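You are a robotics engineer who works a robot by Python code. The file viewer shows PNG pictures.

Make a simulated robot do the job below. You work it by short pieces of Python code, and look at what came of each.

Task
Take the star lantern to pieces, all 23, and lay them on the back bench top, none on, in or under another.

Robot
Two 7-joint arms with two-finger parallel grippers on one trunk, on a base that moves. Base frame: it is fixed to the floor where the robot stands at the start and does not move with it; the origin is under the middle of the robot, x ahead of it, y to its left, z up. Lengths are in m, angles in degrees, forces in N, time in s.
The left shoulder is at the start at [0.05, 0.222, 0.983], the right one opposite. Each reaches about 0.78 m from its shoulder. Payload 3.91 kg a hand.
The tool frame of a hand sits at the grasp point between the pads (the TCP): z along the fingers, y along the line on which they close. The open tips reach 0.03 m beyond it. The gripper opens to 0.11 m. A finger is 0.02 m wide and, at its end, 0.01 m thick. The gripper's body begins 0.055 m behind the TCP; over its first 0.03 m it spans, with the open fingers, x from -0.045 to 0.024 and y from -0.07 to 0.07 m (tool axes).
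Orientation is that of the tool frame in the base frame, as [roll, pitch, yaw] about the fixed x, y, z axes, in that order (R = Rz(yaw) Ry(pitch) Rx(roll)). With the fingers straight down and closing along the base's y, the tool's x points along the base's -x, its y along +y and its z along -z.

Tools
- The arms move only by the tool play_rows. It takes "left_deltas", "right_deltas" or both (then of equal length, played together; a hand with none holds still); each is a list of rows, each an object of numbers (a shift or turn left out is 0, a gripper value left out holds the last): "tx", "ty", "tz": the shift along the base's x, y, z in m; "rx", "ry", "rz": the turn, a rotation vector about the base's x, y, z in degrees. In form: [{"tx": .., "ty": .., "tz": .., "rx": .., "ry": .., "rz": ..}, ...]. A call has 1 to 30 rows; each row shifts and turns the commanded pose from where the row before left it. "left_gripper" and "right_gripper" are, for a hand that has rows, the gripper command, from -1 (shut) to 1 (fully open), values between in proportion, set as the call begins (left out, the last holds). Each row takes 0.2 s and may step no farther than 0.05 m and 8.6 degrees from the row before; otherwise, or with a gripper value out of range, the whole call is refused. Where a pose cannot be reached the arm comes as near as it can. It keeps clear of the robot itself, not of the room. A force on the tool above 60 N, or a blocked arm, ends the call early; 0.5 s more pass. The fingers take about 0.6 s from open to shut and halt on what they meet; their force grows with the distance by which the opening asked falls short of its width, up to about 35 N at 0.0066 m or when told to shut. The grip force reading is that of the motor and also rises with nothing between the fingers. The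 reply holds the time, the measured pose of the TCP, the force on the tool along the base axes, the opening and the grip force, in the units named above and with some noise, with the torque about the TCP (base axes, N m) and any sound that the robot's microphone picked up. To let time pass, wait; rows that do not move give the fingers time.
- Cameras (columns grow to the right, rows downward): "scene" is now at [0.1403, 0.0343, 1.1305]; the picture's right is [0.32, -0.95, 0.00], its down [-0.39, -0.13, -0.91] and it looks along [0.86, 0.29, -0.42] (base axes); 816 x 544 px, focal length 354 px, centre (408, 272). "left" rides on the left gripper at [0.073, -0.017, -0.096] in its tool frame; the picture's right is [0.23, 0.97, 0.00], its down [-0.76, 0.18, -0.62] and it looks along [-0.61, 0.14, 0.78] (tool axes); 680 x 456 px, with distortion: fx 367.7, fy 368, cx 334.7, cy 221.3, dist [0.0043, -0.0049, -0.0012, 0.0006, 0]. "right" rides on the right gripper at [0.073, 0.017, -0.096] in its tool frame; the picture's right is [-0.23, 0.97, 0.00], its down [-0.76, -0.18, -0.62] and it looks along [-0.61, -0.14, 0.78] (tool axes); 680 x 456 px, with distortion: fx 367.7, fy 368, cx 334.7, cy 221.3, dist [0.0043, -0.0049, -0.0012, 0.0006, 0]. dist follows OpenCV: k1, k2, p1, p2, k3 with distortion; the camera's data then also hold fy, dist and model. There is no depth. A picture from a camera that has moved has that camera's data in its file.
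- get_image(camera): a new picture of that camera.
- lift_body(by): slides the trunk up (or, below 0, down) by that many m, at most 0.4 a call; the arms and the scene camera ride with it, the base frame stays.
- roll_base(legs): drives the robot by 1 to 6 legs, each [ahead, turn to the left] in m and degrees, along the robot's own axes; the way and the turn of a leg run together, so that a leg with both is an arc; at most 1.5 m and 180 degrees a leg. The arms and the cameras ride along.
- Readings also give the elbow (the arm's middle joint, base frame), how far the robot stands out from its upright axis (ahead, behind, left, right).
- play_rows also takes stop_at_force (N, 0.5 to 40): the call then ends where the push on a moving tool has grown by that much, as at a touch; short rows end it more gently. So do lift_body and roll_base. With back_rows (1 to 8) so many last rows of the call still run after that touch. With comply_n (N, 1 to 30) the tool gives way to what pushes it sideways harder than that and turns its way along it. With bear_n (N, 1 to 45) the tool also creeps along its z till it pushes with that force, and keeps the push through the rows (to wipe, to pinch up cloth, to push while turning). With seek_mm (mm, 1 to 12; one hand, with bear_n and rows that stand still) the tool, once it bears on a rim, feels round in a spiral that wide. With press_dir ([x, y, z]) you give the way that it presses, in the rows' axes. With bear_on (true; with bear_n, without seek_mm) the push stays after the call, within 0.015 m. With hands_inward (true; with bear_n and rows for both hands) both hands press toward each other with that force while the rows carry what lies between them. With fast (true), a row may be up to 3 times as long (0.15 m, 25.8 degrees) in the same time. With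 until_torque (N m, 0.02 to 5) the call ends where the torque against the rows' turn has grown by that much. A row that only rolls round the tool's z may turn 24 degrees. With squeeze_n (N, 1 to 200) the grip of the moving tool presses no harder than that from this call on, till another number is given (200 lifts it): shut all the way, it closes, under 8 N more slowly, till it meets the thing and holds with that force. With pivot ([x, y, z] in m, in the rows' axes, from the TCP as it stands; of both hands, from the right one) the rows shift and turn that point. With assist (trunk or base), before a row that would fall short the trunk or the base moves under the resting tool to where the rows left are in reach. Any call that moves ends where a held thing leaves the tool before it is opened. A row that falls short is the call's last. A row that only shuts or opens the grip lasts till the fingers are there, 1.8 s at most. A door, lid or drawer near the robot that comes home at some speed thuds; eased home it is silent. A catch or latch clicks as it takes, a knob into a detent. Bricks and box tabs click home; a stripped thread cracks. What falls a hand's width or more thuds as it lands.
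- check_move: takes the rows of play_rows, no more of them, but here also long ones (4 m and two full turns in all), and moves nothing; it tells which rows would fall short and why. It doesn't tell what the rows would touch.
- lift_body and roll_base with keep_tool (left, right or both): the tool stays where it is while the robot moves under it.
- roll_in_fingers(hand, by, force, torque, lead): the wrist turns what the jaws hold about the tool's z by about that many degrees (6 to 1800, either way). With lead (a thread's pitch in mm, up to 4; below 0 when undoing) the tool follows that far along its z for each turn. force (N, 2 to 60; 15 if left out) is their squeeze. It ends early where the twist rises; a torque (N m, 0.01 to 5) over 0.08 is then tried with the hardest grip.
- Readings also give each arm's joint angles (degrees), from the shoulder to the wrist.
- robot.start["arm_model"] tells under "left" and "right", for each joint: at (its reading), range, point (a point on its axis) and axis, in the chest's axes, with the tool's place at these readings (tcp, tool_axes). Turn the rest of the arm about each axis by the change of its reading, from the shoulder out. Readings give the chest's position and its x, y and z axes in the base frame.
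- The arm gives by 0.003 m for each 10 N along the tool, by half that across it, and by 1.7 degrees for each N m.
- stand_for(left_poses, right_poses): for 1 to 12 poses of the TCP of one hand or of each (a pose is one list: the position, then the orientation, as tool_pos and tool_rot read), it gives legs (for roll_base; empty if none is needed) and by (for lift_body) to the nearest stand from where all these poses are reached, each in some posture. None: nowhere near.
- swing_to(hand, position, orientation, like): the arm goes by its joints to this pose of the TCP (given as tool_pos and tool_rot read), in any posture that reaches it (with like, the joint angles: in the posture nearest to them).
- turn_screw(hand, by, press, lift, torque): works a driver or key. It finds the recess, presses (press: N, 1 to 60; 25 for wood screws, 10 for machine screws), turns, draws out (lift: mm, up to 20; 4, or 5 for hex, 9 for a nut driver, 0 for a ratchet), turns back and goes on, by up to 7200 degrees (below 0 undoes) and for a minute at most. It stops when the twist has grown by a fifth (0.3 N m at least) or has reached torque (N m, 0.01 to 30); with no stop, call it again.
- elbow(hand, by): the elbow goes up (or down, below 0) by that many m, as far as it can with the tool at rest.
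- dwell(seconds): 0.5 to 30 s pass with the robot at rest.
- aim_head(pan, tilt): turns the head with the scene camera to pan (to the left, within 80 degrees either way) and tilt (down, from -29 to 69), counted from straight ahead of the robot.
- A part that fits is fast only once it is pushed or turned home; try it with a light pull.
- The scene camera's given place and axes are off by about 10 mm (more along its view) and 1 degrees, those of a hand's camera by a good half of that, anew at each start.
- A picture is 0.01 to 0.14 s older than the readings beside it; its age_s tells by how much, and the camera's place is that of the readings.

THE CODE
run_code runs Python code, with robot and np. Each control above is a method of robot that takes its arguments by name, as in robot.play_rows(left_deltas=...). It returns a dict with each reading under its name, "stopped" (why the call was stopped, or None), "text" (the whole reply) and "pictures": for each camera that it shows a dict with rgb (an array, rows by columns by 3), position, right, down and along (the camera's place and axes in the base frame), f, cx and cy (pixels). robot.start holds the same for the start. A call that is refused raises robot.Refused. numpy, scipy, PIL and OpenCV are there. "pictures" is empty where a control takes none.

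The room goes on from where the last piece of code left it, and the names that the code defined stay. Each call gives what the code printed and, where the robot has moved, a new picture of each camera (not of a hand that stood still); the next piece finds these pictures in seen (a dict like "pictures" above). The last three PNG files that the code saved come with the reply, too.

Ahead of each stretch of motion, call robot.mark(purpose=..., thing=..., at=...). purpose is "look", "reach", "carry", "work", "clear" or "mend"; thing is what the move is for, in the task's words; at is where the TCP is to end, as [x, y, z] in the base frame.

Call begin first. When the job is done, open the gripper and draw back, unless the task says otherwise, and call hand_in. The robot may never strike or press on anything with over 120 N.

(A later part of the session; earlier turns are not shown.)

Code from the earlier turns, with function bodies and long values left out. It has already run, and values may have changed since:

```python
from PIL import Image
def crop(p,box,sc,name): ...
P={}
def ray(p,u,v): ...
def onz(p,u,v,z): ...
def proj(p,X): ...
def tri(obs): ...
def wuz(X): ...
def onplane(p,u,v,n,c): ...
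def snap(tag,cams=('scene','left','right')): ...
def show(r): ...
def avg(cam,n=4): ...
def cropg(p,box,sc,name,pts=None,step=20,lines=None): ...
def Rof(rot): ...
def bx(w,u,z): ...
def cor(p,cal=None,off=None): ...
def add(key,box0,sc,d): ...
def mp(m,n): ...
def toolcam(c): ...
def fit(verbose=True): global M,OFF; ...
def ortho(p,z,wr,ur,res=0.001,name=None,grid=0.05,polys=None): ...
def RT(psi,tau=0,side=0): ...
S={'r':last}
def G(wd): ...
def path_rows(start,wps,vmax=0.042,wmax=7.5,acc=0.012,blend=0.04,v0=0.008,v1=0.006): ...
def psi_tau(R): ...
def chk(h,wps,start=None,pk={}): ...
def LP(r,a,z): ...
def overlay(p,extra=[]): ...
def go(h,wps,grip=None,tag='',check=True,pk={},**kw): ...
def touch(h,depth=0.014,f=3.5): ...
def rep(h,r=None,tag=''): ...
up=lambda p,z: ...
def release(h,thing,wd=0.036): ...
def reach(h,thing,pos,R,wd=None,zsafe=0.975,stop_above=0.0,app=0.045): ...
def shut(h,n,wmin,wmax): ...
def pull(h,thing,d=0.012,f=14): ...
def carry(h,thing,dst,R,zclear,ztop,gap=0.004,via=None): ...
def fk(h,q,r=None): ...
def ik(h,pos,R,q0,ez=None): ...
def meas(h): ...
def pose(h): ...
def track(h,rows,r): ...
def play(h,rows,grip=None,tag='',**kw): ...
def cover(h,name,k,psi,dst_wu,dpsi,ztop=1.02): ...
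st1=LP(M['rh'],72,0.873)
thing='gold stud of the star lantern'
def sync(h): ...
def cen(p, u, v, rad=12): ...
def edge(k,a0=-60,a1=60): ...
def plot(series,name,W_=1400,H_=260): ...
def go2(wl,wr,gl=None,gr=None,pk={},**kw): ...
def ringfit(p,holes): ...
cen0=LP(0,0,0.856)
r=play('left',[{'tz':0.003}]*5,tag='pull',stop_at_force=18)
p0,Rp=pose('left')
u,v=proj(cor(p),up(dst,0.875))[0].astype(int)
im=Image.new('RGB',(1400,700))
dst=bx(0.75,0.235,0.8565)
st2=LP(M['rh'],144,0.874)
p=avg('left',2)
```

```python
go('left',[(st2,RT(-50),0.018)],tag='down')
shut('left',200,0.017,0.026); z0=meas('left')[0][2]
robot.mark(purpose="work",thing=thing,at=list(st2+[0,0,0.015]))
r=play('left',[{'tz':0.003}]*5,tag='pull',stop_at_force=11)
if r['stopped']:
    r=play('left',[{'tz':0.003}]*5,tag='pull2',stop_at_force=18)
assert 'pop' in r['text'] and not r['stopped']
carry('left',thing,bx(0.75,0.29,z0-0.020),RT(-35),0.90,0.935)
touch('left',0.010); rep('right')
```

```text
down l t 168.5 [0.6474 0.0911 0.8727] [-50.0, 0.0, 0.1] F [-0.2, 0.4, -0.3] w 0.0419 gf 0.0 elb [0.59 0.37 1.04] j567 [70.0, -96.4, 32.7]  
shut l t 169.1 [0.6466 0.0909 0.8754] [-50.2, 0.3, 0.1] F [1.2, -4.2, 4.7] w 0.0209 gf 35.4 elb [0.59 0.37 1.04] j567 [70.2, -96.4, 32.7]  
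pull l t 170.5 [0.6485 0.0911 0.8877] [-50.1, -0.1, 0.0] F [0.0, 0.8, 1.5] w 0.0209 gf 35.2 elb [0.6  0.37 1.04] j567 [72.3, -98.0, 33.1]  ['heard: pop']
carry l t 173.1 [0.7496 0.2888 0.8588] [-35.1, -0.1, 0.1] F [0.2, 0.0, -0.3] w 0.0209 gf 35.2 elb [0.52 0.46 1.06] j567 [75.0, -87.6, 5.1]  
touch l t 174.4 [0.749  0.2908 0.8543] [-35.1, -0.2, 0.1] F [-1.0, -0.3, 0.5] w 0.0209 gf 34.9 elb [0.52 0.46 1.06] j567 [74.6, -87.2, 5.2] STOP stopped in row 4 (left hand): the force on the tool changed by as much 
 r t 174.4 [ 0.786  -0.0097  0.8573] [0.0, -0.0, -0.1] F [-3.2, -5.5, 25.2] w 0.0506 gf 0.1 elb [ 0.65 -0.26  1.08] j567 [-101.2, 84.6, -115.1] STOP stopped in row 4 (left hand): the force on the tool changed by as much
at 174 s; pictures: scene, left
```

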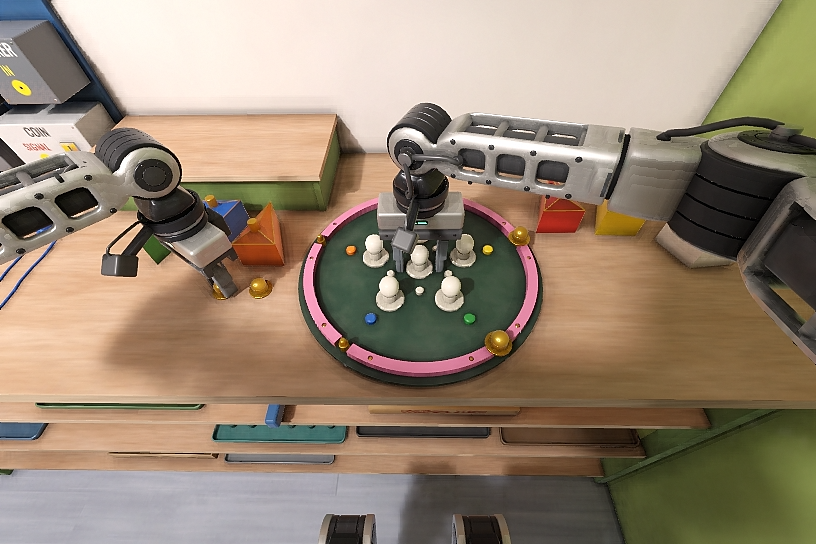

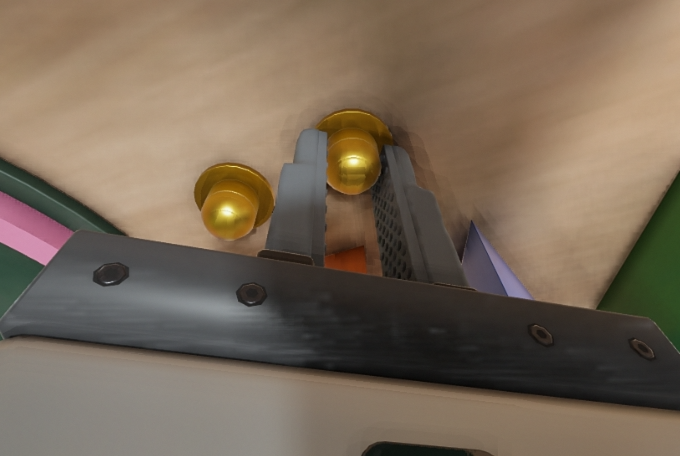

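```python
release('left',thing,0.038)
thing='ring arc of the star lantern'
a12=LP(M['rh'],108,0.8595)
reach('left',thing,a12,RT(18),zsafe=0.905,app=0.03,stop_above=0.022); rep('right')
p=avg('left',2); P['o_left']=p
def arcline(a,r,z=None): return [LP(r,t,M['zh'] if z is None else z) for t in np.linspace(a-33,a+33,23)]
def arcshow(h,a):
    p=avg(h,2); q=cor(p)
    cropg(p,(100,0,600,280),2.6,'a.png',pts=overlay(p),step=20,lines=[proj(q,np.array(arcline(a,r))) for r in(0.164,0.180)]); return p
arcshow('left',108)
```

```text
open l t 174.9 [0.7493 0.2918 0.8545] [-35.1, -0.1, 0.2] F [0.1, -0.1, -0.8] w 0.0378 gf 0.2 elb [0.52 0.46 1.06] j567 [74.5, -87.1, 5.2]  
reach l t 177.7 [0.7344 0.1538 0.881 ] [18.0, -0.0, -0.0] F [-0.6, -0.1, -0.1] w 0.0378 gf 0.0 elb [0.58 0.39 1.04] j567 [71.3, -97.2, 79.2]  
 r t 177.7 [ 0.786  -0.0097  0.8573] [0.0, -0.0, -0.1] F [-2.4, -5.7, 24.9] w 0.0506 gf 0.1 elb [ 0.65 -0.26  1.08] j567 [-101.2, 84.7, -115.1]
at 178 s; pictures: scene, left, a.png
```

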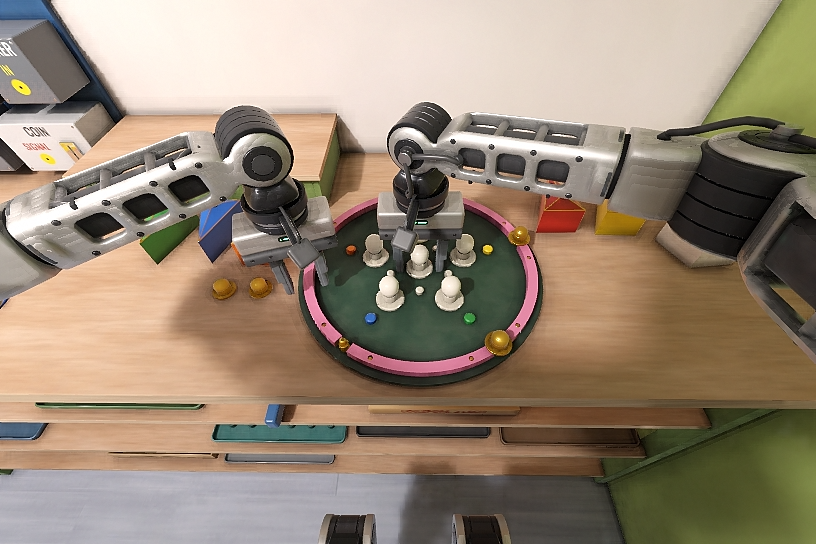

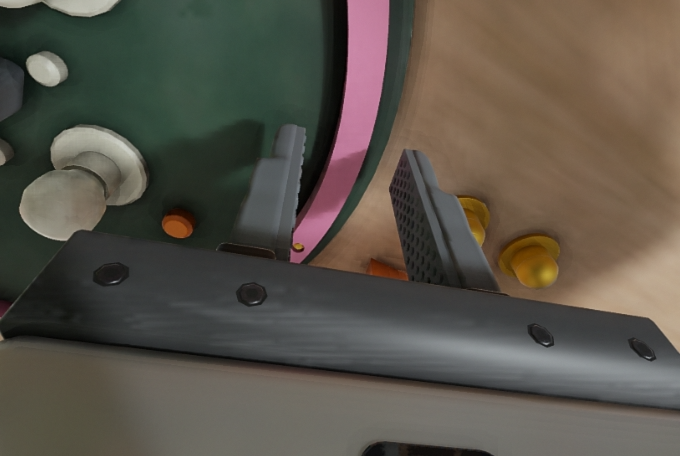

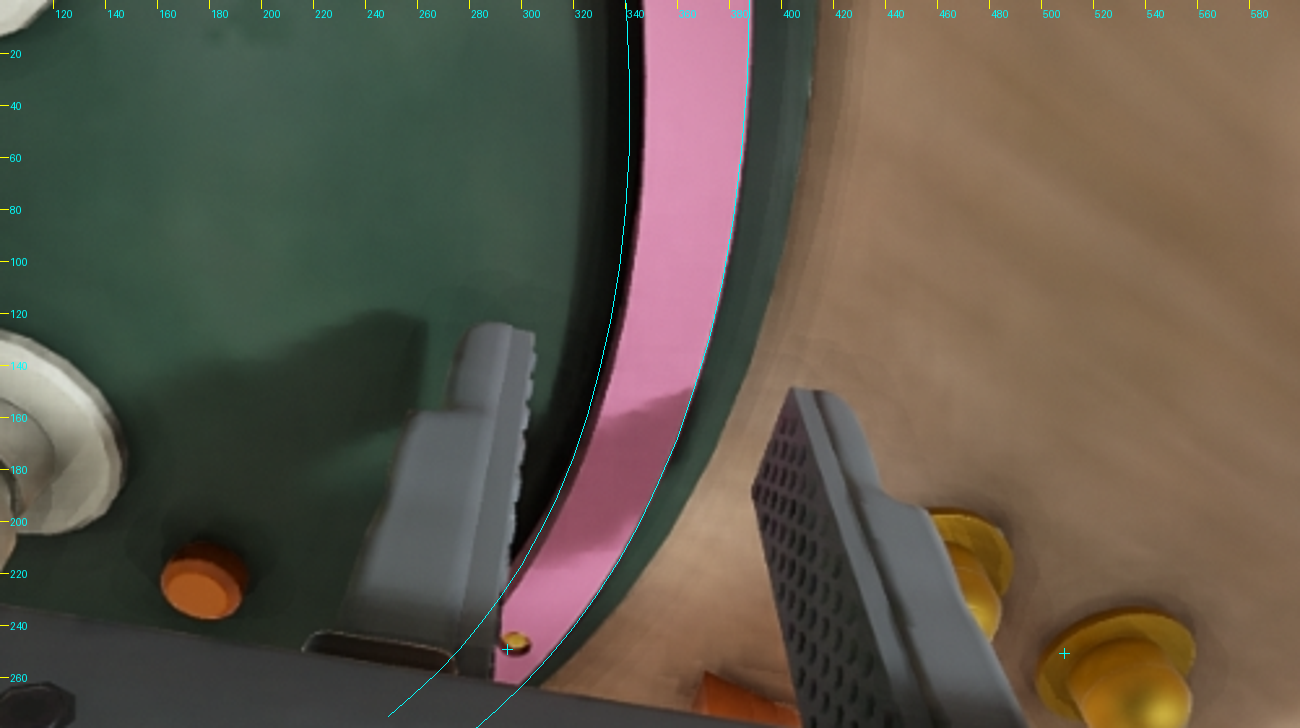

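```python
a12=LP(M['rh']+0.001,108,0.860)
go('left',[(a12,RT(18),0.018)],tag='down')
shut('left',20,0.010,0.019); z0=meas('left')[0][2]
robot.mark(purpose="work",thing=thing,at=list(a12+[0,0,0.015]))
r=play('left',[{'tz':0.003}]*5,tag='pull',stop_at_force=5)
if r['stopped']:
    r=play('left',[{'tz':0.003}]*5,tag='pull2',stop_at_force=15)
rep('right')
```

```text
down l t 178.4 [0.7332 0.1536 0.8593] [18.0, 0.1, -0.0] F [-0.4, 0.0, 0.5] w 0.0378 gf 0.0 elb [0.57 0.4  1.04] j567 [69.0, -94.7, 78.4]  
shut l t 179.9 [0.7315 0.1544 0.8601] [17.9, 0.4, -0.1] F [0.0, -1.4, -0.6] w 0.0142 gf 17.4 elb [0.57 0.4  1.03] j567 [68.8, -94.7, 78.6]  
pull l t 181.2 [0.7325 0.1539 0.875 ] [18.0, -0.0, -0.1] F [-0.4, 0.3, -1.1] w 0.0141 gf 20.3 elb [0.58 0.39 1.04] j567 [70.5, -96.6, 78.8]  
 r t 181.2 [ 0.786  -0.0097  0.8573] [0.0, -0.0, -0.1] F [-2.5, -5.2, 24.6] w 0.0506 gf 0.1 elb [ 0.65 -0.26  1.08] j567 [-101.2, 84.7, -115.1]
at 181 s; pictures: scene, left
```

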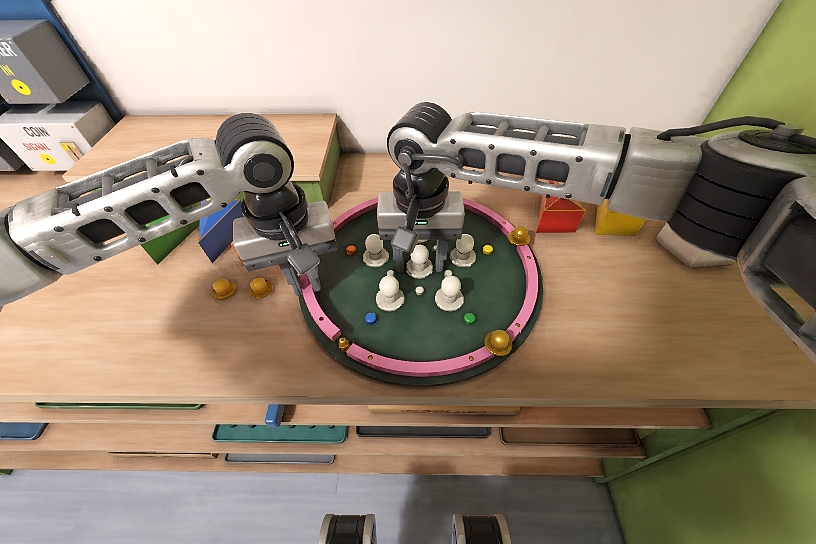

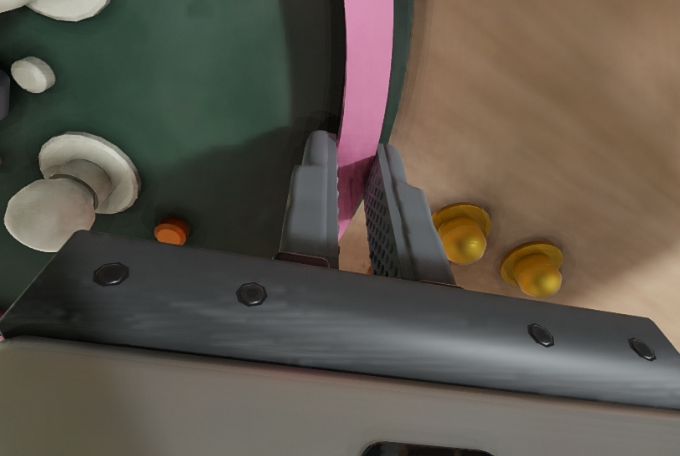

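```python
carry('left',thing,bx(0.775,0.57,z0-0.0085),RT(0),0.905,0.96,via=[(bx(0.72,0.33,0.96),RT(10))])
touch('left',0.010); rep('right')
```

```text
carry l t 185.1 [0.7746 0.5698 0.8575] [0.2, 0.2, 0.1] F [0.8, 0.3, -0.1] w 0.0141 gf 20.5 elb [0.51 0.47 1.08] j567 [79.2, -83.8, -15.2]  
touch l t 186.5 [0.7743 0.5694 0.8532] [0.2, 0.2, 0.0] F [0.4, -0.2, -0.1] w 0.0141 gf 20.6 elb [0.5  0.48 1.08] j567 [79.2, -83.3, -15.2] STOP stopped in row 5 (left hand): the force on the tool changed by as much 
 r t 186.5 [ 0.786  -0.0097  0.8573] [0.0, -0.0, -0.1] F [-2.6, -5.4, 24.7] w 0.0506 gf 0.0 elb [ 0.65 -0.26  1.08] j567 [-101.2, 84.7, -115.1] STOP stopped in row 5 (left hand): the force on the tool changed by as much
at 186 s; pictures: scene, left
```

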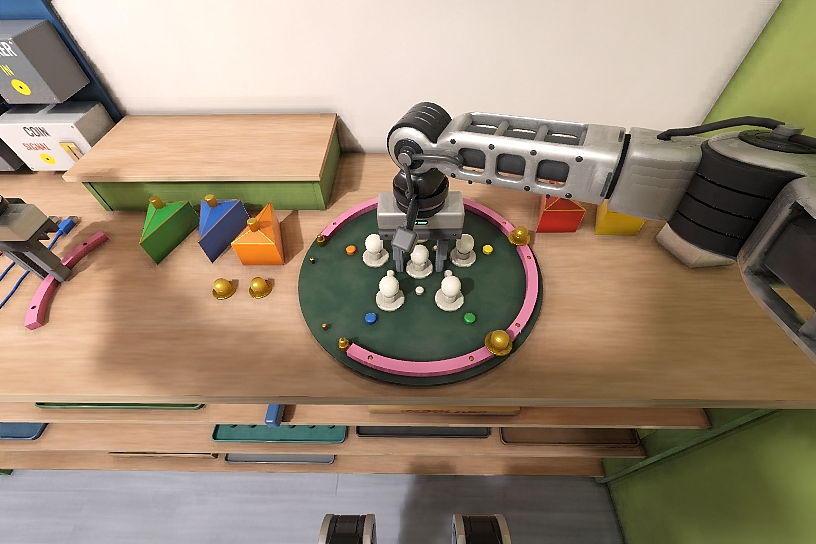

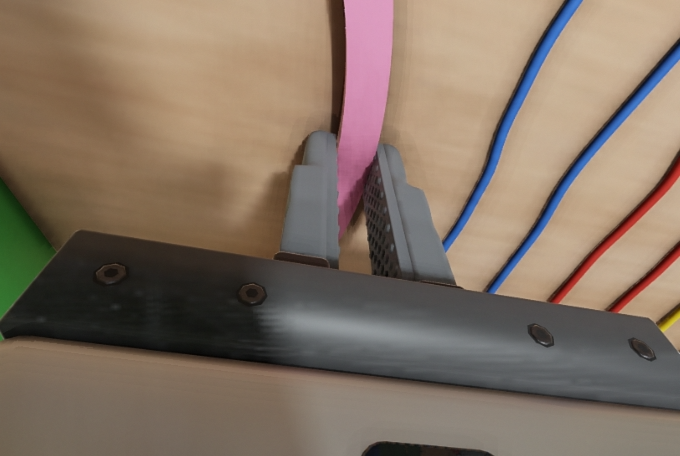

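```python
p=avg('right',4); P['p_right']=p
cropg(p,(260,80,660,300),4,'a.png',step=20)
cropg(P['g_left'],(0,0,220,240),5,'b.png',step=20)
lr=cor(P['l_right']); pr_=cor(p); sc=cor(P['f_scene'])
X,e=tri([(lr,787/2.3-.5,315/2.3-.5),(pr_,346,216.5),(sc,295+689/5.5-.5,175+463/5.5-.5)]); print(wuz(X),e)
for q,wpx in((lr,147/2.3),(pr_,90)):
    print('diam',wpx/367.7*((X-q['position'])@q['along']))
X,e=tri([(lr,853/2.3-.5,590/2.3-.5),(cor(P['e_left']),413/2.3-.5,137/2.3-.5),(sc,295+689/5.5-.5,175+280/5.5-.5)]); print(wuz(X),e,wuz(LP(0.074,0,0)))
X,e=tri([(lr,1174/2.3-.5,340/2.3-.5),(cor(P['g_left']),255/2.3-.5,197/2.3-.5),(sc,295+441/5.5-.5,175+402/5.5-.5)]); print(wuz(X),e,wuz(LP(0.074,72,0)))
```

```text
[ 0.7888 -0.0115  0.8531] [array([0.3, 0.4]), array([-1. , -1.2]), array([-0.1, -0.2])]
diam 0.028885668357179407
diam 0.029670914386307378
[ 0.8595 -0.0117  0.8576] [array([-1.3, -1.9]), array([-1. , -0.3]), array([-0.6, -0.6])] [ 0.8593 -0.0118  0.    ]
[0.8072 0.0595 0.8593] [array([-1.4, -0.8]), array([-0.1,  0.1]), array([-0.3, -0.3])] [0.8087 0.059  0.    ]
at 186 s; pictures: a.png, b.png
```

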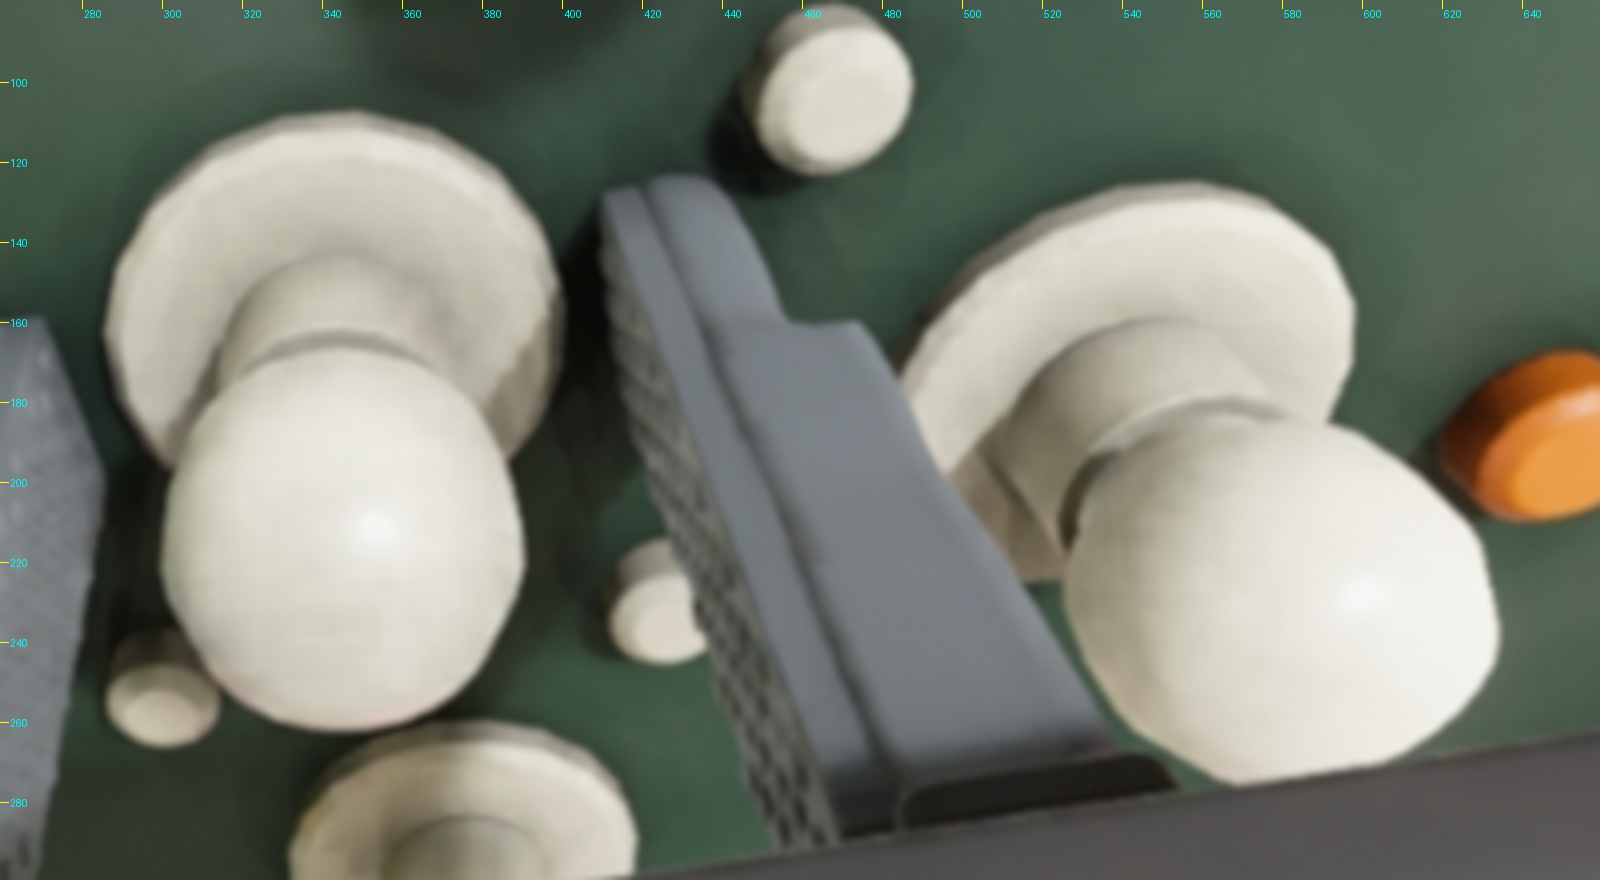

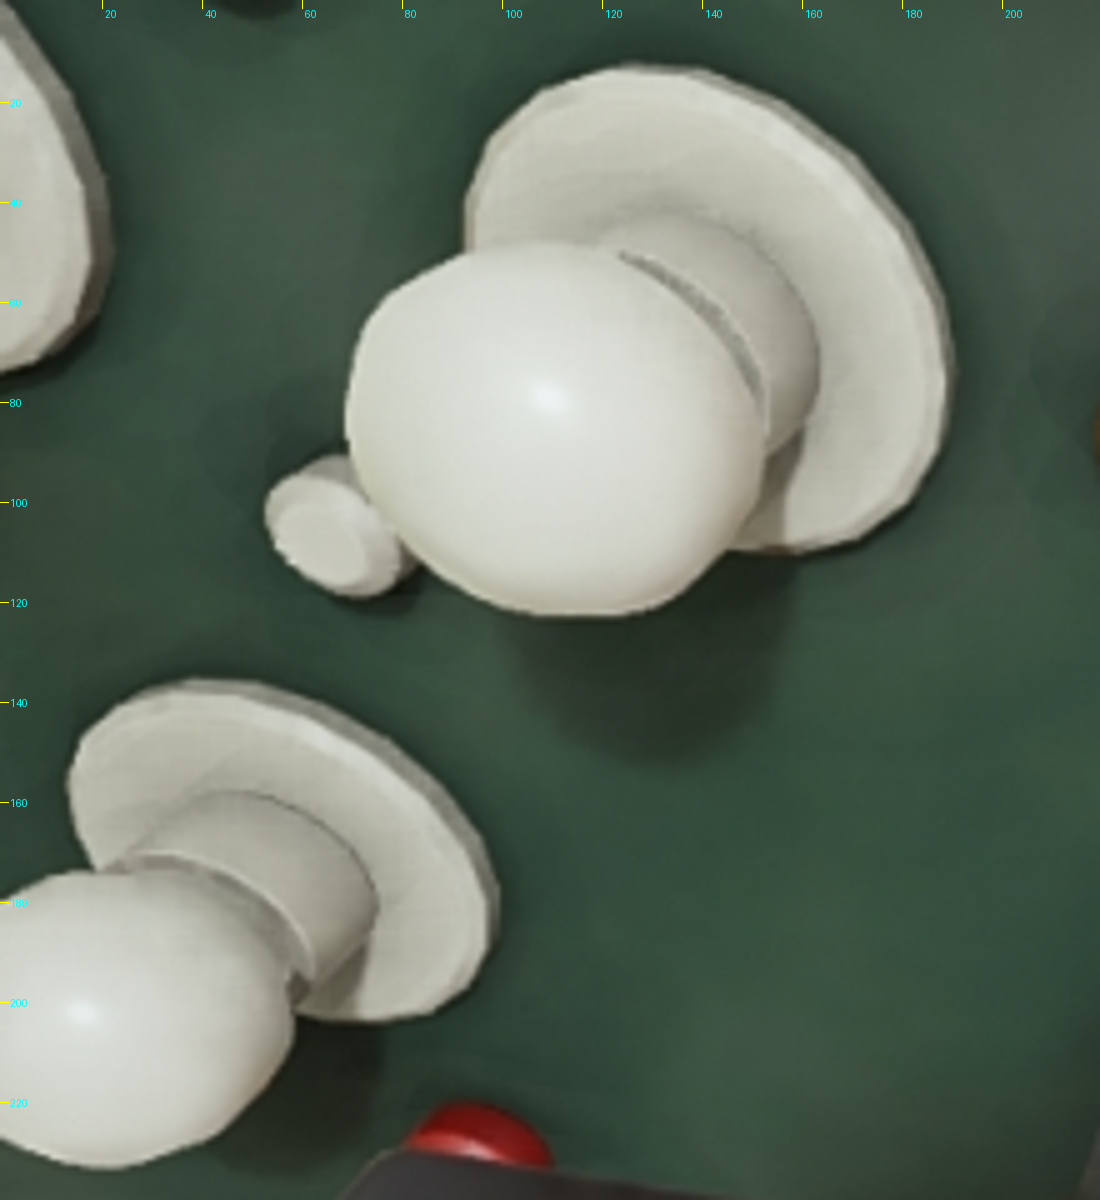

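```python
release('left',thing,0.034)
thing='bulb of the star lantern'
b5=LP(0,0,0.878)
robot.mark(purpose="reach",thing=thing,at=list(b5))
sync('right'); pl,Rl=pose('left')
go2([(up(pl,0.93),Rl)],[(b5+[0,0,0.002],RT(0),0.012)])
print(wuz(b5))
```

```text
open l t 187.0 [0.7742 0.5707 0.8522] [0.2, 0.3, 0.0] F [1.0, 0.3, 0.4] w 0.0341 gf 0.0 elb [0.51 0.47 1.08] j567 [79.2, -83.1, -15.4]  
 l t 188.5 [0.7748 0.5694 0.9269] [0.2, 0.1, 0.0] F [0.4, 0.0, 0.2] w 0.0341 gf 0.0 elb [0.5  0.48 1.1 ] j567 [76.7, -93.5, -13.6]  
 r t 188.5 [ 0.7847 -0.0112  0.8678] [0.0, -0.1, -0.1] F [1.1, -0.1, -0.2] w 0.0504 gf 0.0 elb [ 0.65 -0.27  1.08] j567 [-100.4, 85.7, -114.7]  
[ 0.7853 -0.0113  0.878 ]
at 188 s; pictures: scene, right, left
```

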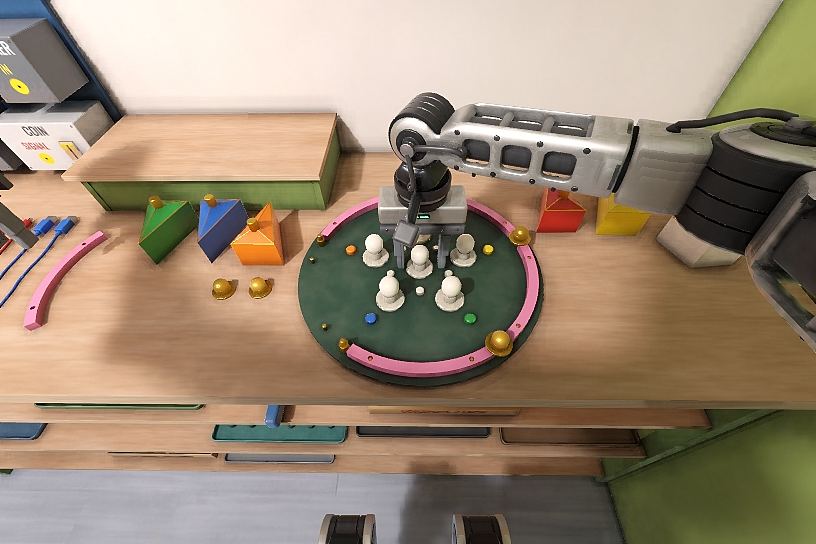

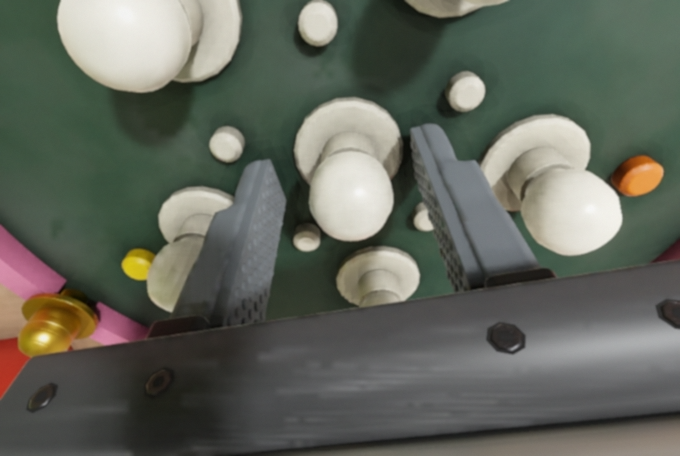

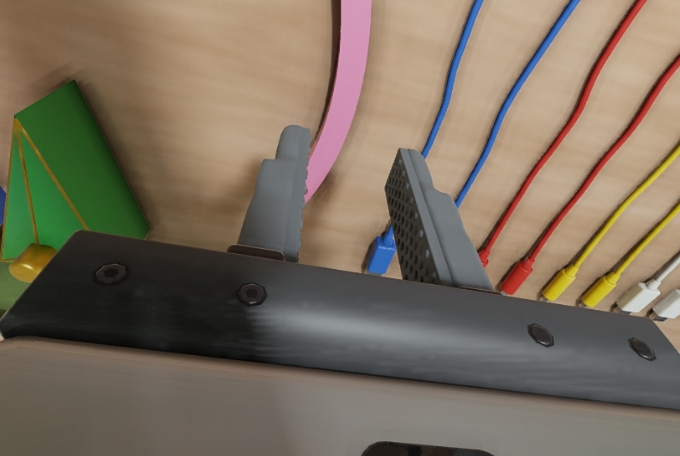

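```python
p=dict(seen['right']); p['cam']='right'; X=onz(cor(p),351,196,0.858); print(wuz(X),wuz(pose('right')[0]))
go('right',[(up(X,0.877),RT(0),0.01)],tag='adj',check=False)
shut('right',14,0.024,0.032); z0=meas('right')[0][2]
robot.mark(purpose="work",thing=thing,at=list(b5+[0,0,0.015]))
r=play('right',[{'tz':0.003}]*4,tag='pull',stop_at_force=8)
```

```text
[ 0.7841 -0.0103  0.858 ] [ 0.7847 -0.0112  0.8678]
adj r t 189.2 [ 0.7837 -0.0113  0.8766] [0.0, -0.1, -0.1] F [0.4, 0.5, -1.1] w 0.0504 gf 0.1 elb [ 0.65 -0.27  1.08] j567 [-99.8, 86.6, -114.2]  
shut r t 191.1 [ 0.7843 -0.0116  0.876 ] [0.1, -0.1, 0.2] F [-0.5, 2.0, 2.0] w 0.0255 gf 13.0 elb [ 0.65 -0.27  1.09] j567 [-99.8, 86.5, -114.3]  
pull r t 192.2 [ 0.7844 -0.0117  0.8762] [0.0, -0.2, -0.1] F [0.7, -0.8, 0.4] w 0.0253 gf 13.4 elb [ 0.65 -0.27  1.09] j567 [-99.8, 86.6, -114.2] STOP stopped in row 3 (right hand): the force on the tool changed by as muc
at 192 s; pictures: scene, right
```

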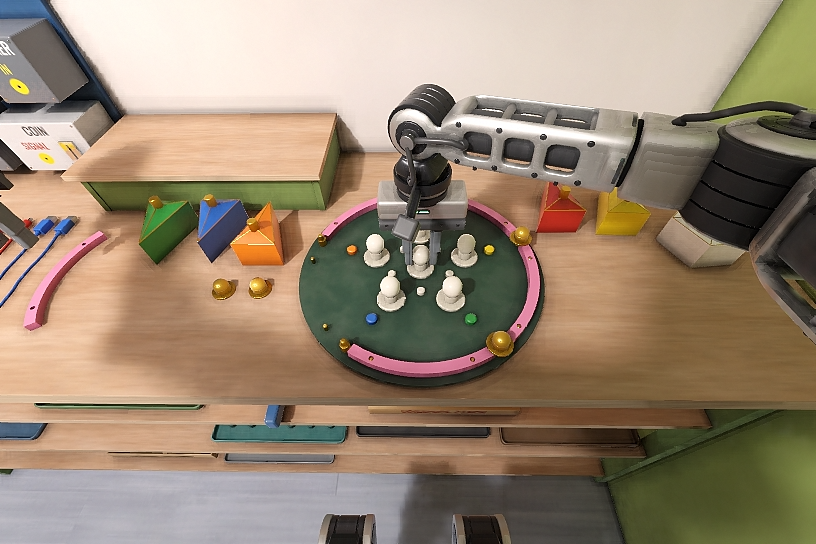

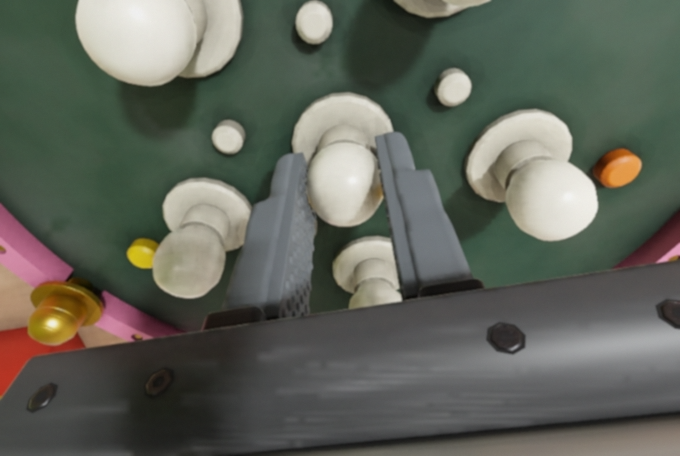

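```python
sync('right')
P['q0']=avg('right',3)
print(S['r']['right_moment'])
r=play('right',[{'rz':5}]*8,tag='twist',until_torque=0.12); print(r['right_moment'],r['stopped'])
P['q1']=avg('right',3)
im=Image.new('RGB',(1600,900))
for i,k in enumerate(('q0','q1')): im.paste(cropg(P[k],(265,70,425,250),5,None,step=0),(800*i,0))
im.save('a.png')
```

```text
[0.02, -0.01, 0.02]
twist r t 193.0 [ 0.7845 -0.0116  0.8762] [2.2, -0.1, 0.0] F [0.2, -1.5, 0.1] w 0.0253 gf 12.7 elb [ 0.65 -0.26  1.09] j567 [-99.6, 86.4, -116.5] STOP stopped in row 2 (right hand): the torque grew by the amount asked; th 
[-0.03, 0.03, 0.14] stopped in row 2 (right hand): the torque grew by the amount asked; the commanded pose is now the measured one
at 193 s; pictures: scene, a.png
```

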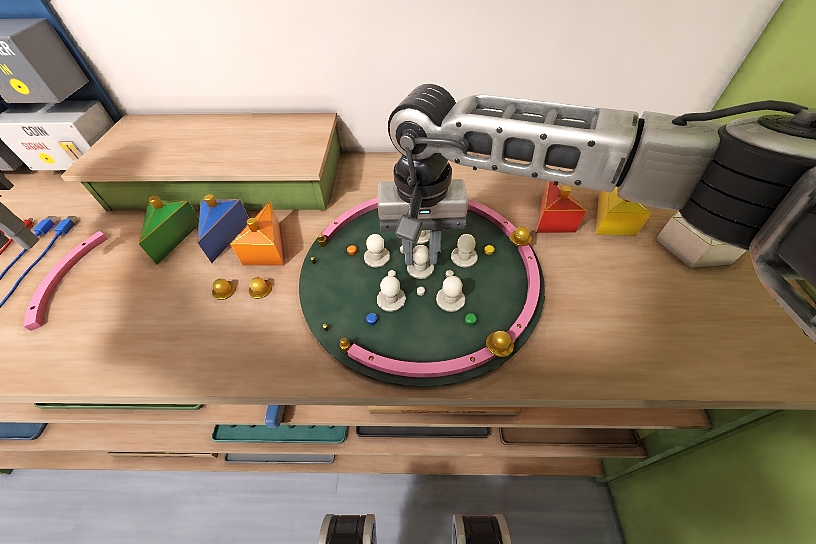

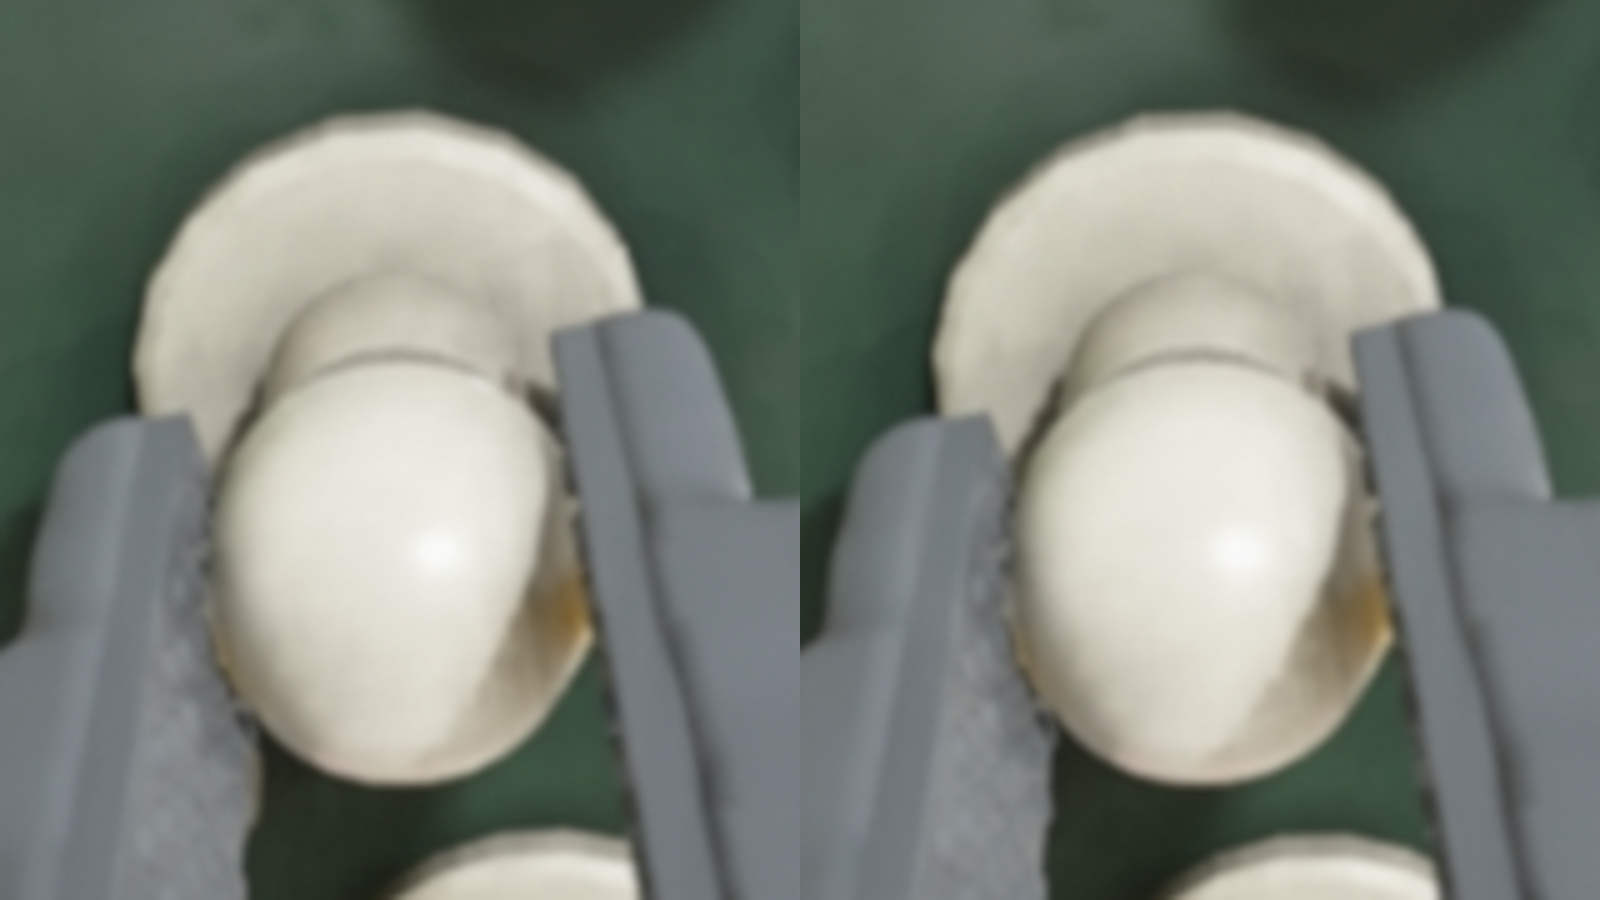

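```python
sync('right')
hl=LP(0.113,108,0.858); RH=RT(-72,25)
robot.mark(purpose="reach",thing="base board of the star lantern",at=list(hl))
pl,Rl=pose('left')
go('left',[(bx(0.73,0.40,0.955),RT(-35,10)),(LP(0.135,108,0.93),RH),(hl+[0,0,0.025],RH),(hl+[0,0,0.004],RH,0.018)],grip=G(0.003),tag='hold')
robot.mark(purpose="work",thing="base board of the star lantern",at=list(hl))
r=robot.play_rows(left_deltas=[{}]*3,bear_n=30,bear_on=True,press_dir=[0,0,-1]); S['r']=r; rep('left'); rep('right')
```

```text
hold l t 197.5 [0.7514 0.0953 0.8633] [-72.2, 25.0, 0.1] F [-0.1, -0.6, 0.1] w 0.0036 gf 0.1 elb [0.56 0.41 1.02] j567 [72.9, -69.9, -14.5]  
 l t 198.4 [0.7505 0.096  0.8589] [-72.3, 25.5, 0.3] F [-6.8, 0.5, 26.7] w 0.0038 gf 0.0 elb [0.56 0.41 1.02] j567 [72.6, -68.8, -15.3]  
 r t 198.4 [ 0.7844 -0.0117  0.8762] [2.2, -0.0, 0.2] F [3.3, 1.7, 0.2] w 0.0253 gf 12.3 elb [ 0.65 -0.27  1.09] j567 [-99.6, 86.3, -116.4]
at 198 s; pictures: scene, left
```

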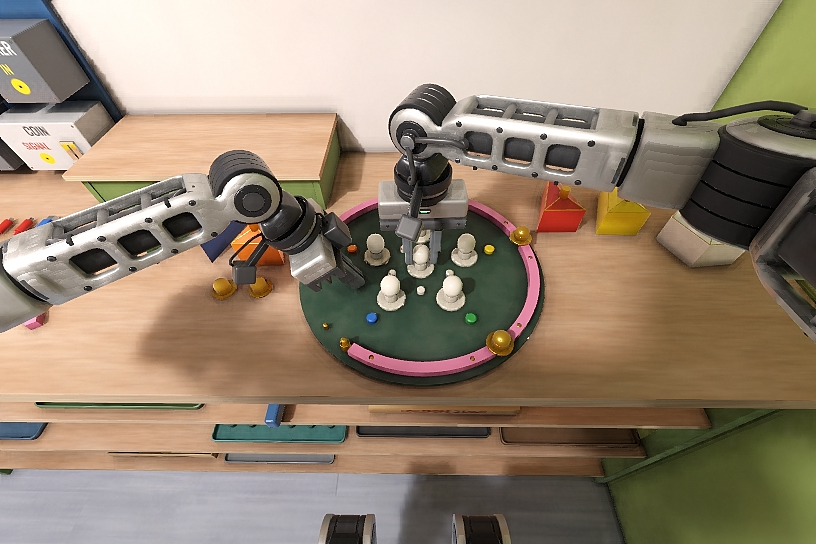

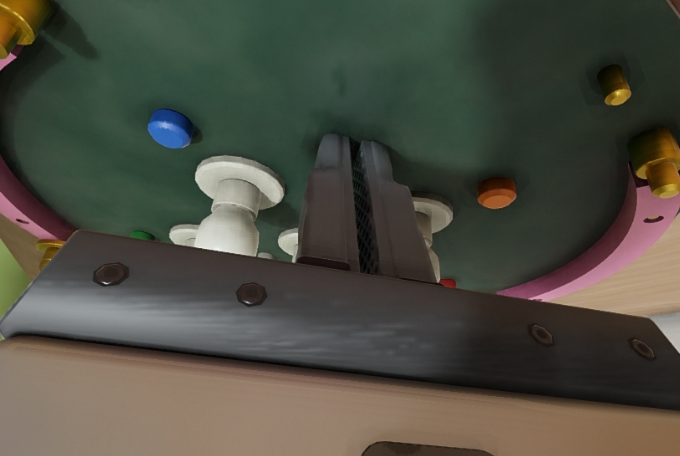

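```python
p=avg('left',4); cropg(p,(160,140,320,270),8,'a.png',step=0)
robot.mark(purpose="work",thing=thing,at=list(b5+[0,0,0.015]))
r=play('right',[{'tz':0.003}]*5,grip=-1,tag='pull',stop_at_force=15,squeeze_n=18); rep('left')
```

```text
pull r t 199.7 [ 0.783  -0.0137  0.8773] [2.0, 0.2, 0.1] F [-0.9, -1.4, 0.4] w 0.025 gf 17.4 elb [ 0.65 -0.27  1.08] j567 [-99.7, 86.3, -116.1] STOP stopped in row 4 (right hand): the force on the tool changed by as muc 
 l t 199.7 [0.7499 0.0958 0.8588] [-72.2, 26.0, 0.6] F [-6.7, 1.3, 29.3] w 0.0038 gf 0.5 elb [0.56 0.41 1.02] j567 [72.2, -68.3, -15.1] STOP stopped in row 4 (right hand): the force on the tool changed by as muc
at 200 s; pictures: scene, a.png
```

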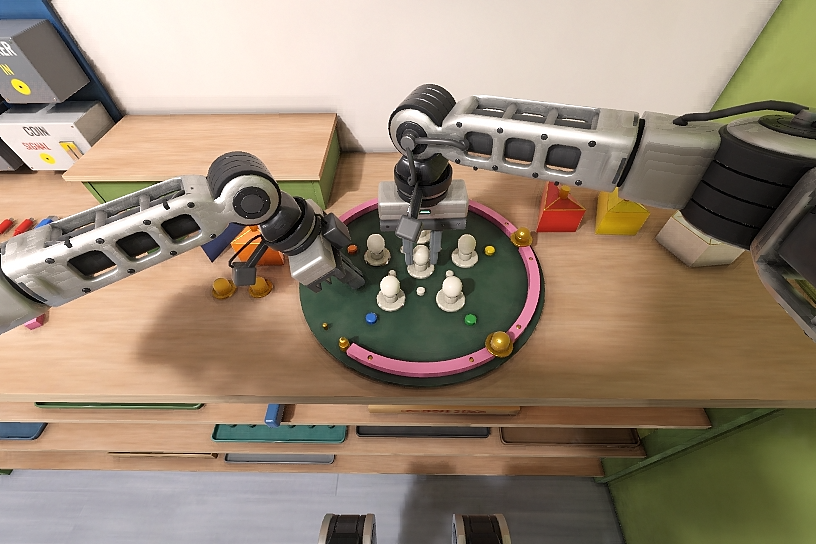

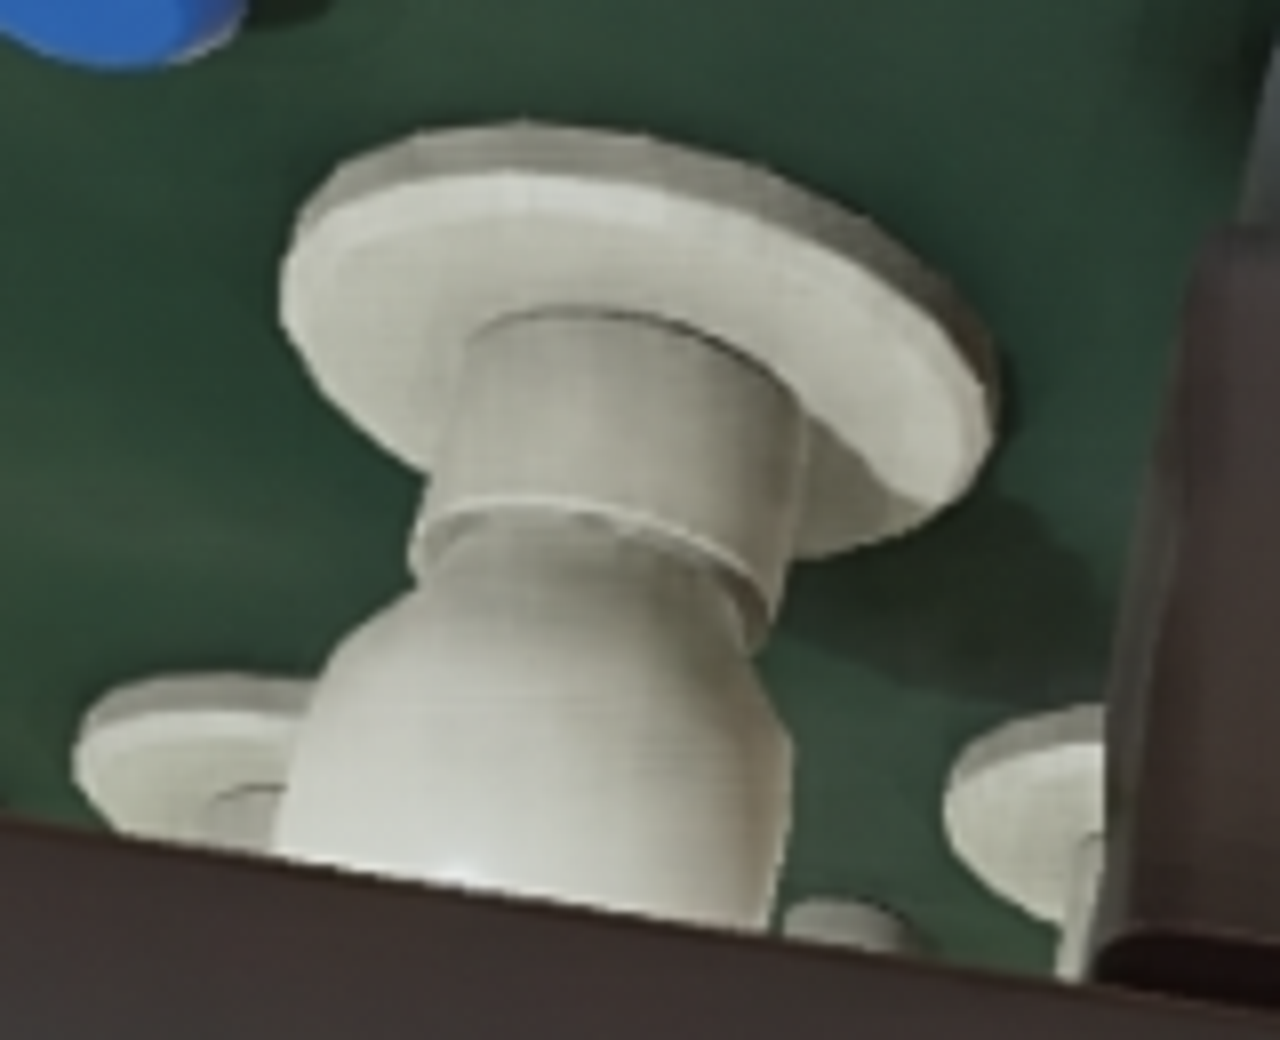

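```python
sync('right')
P['q2']=avg('right',4)
r=play('right',[{'tz':-0.001},{}],grip=-1,squeeze_n=25,tag='grip'); print(r['right_moment'])
r=play('right',[{'rz':4}]*10,tag='twist',until_torque=0.35); print(r['right_moment'],r['stopped']); rep('left')
P['q3']=avg('right',4)
im=Image.new('RGB',(1600,900))
for i,k in enumerate(('q2','q3')): im.paste(cropg(P[k],(265,70,425,250),5,None,step=0),(800*i,0))
im.save('a.png')
```

```text
grip r t 200.3 [ 0.7831 -0.0136  0.8773] [1.9, 0.2, 0.0] F [1.5, -3.2, 2.5] w 0.025 gf 20.6 elb [ 0.65 -0.27  1.09] j567 [-99.6, 86.5, -116.0]  
[0.06, 0.1, 0.03]
twist r t 203.1 [ 0.7831 -0.0133  0.8776] [42.0, 0.1, 0.0] F [0.0, 0.4, 2.5] w 0.025 gf 20.9 elb [ 0.66 -0.27  1.09] j567 [-98.1, 85.2, -156.0]  
[0.02, 0.02, -0.03] None
 l t 203.1 [0.7499 0.0959 0.8588] [-72.0, 26.0, 0.7] F [-5.5, 0.5, 28.3] w 0.0038 gf 0.7 elb [0.56 0.41 1.02] j567 [72.2, -68.3, -15.1]
at 203 s; pictures: scene, right, a.png
```

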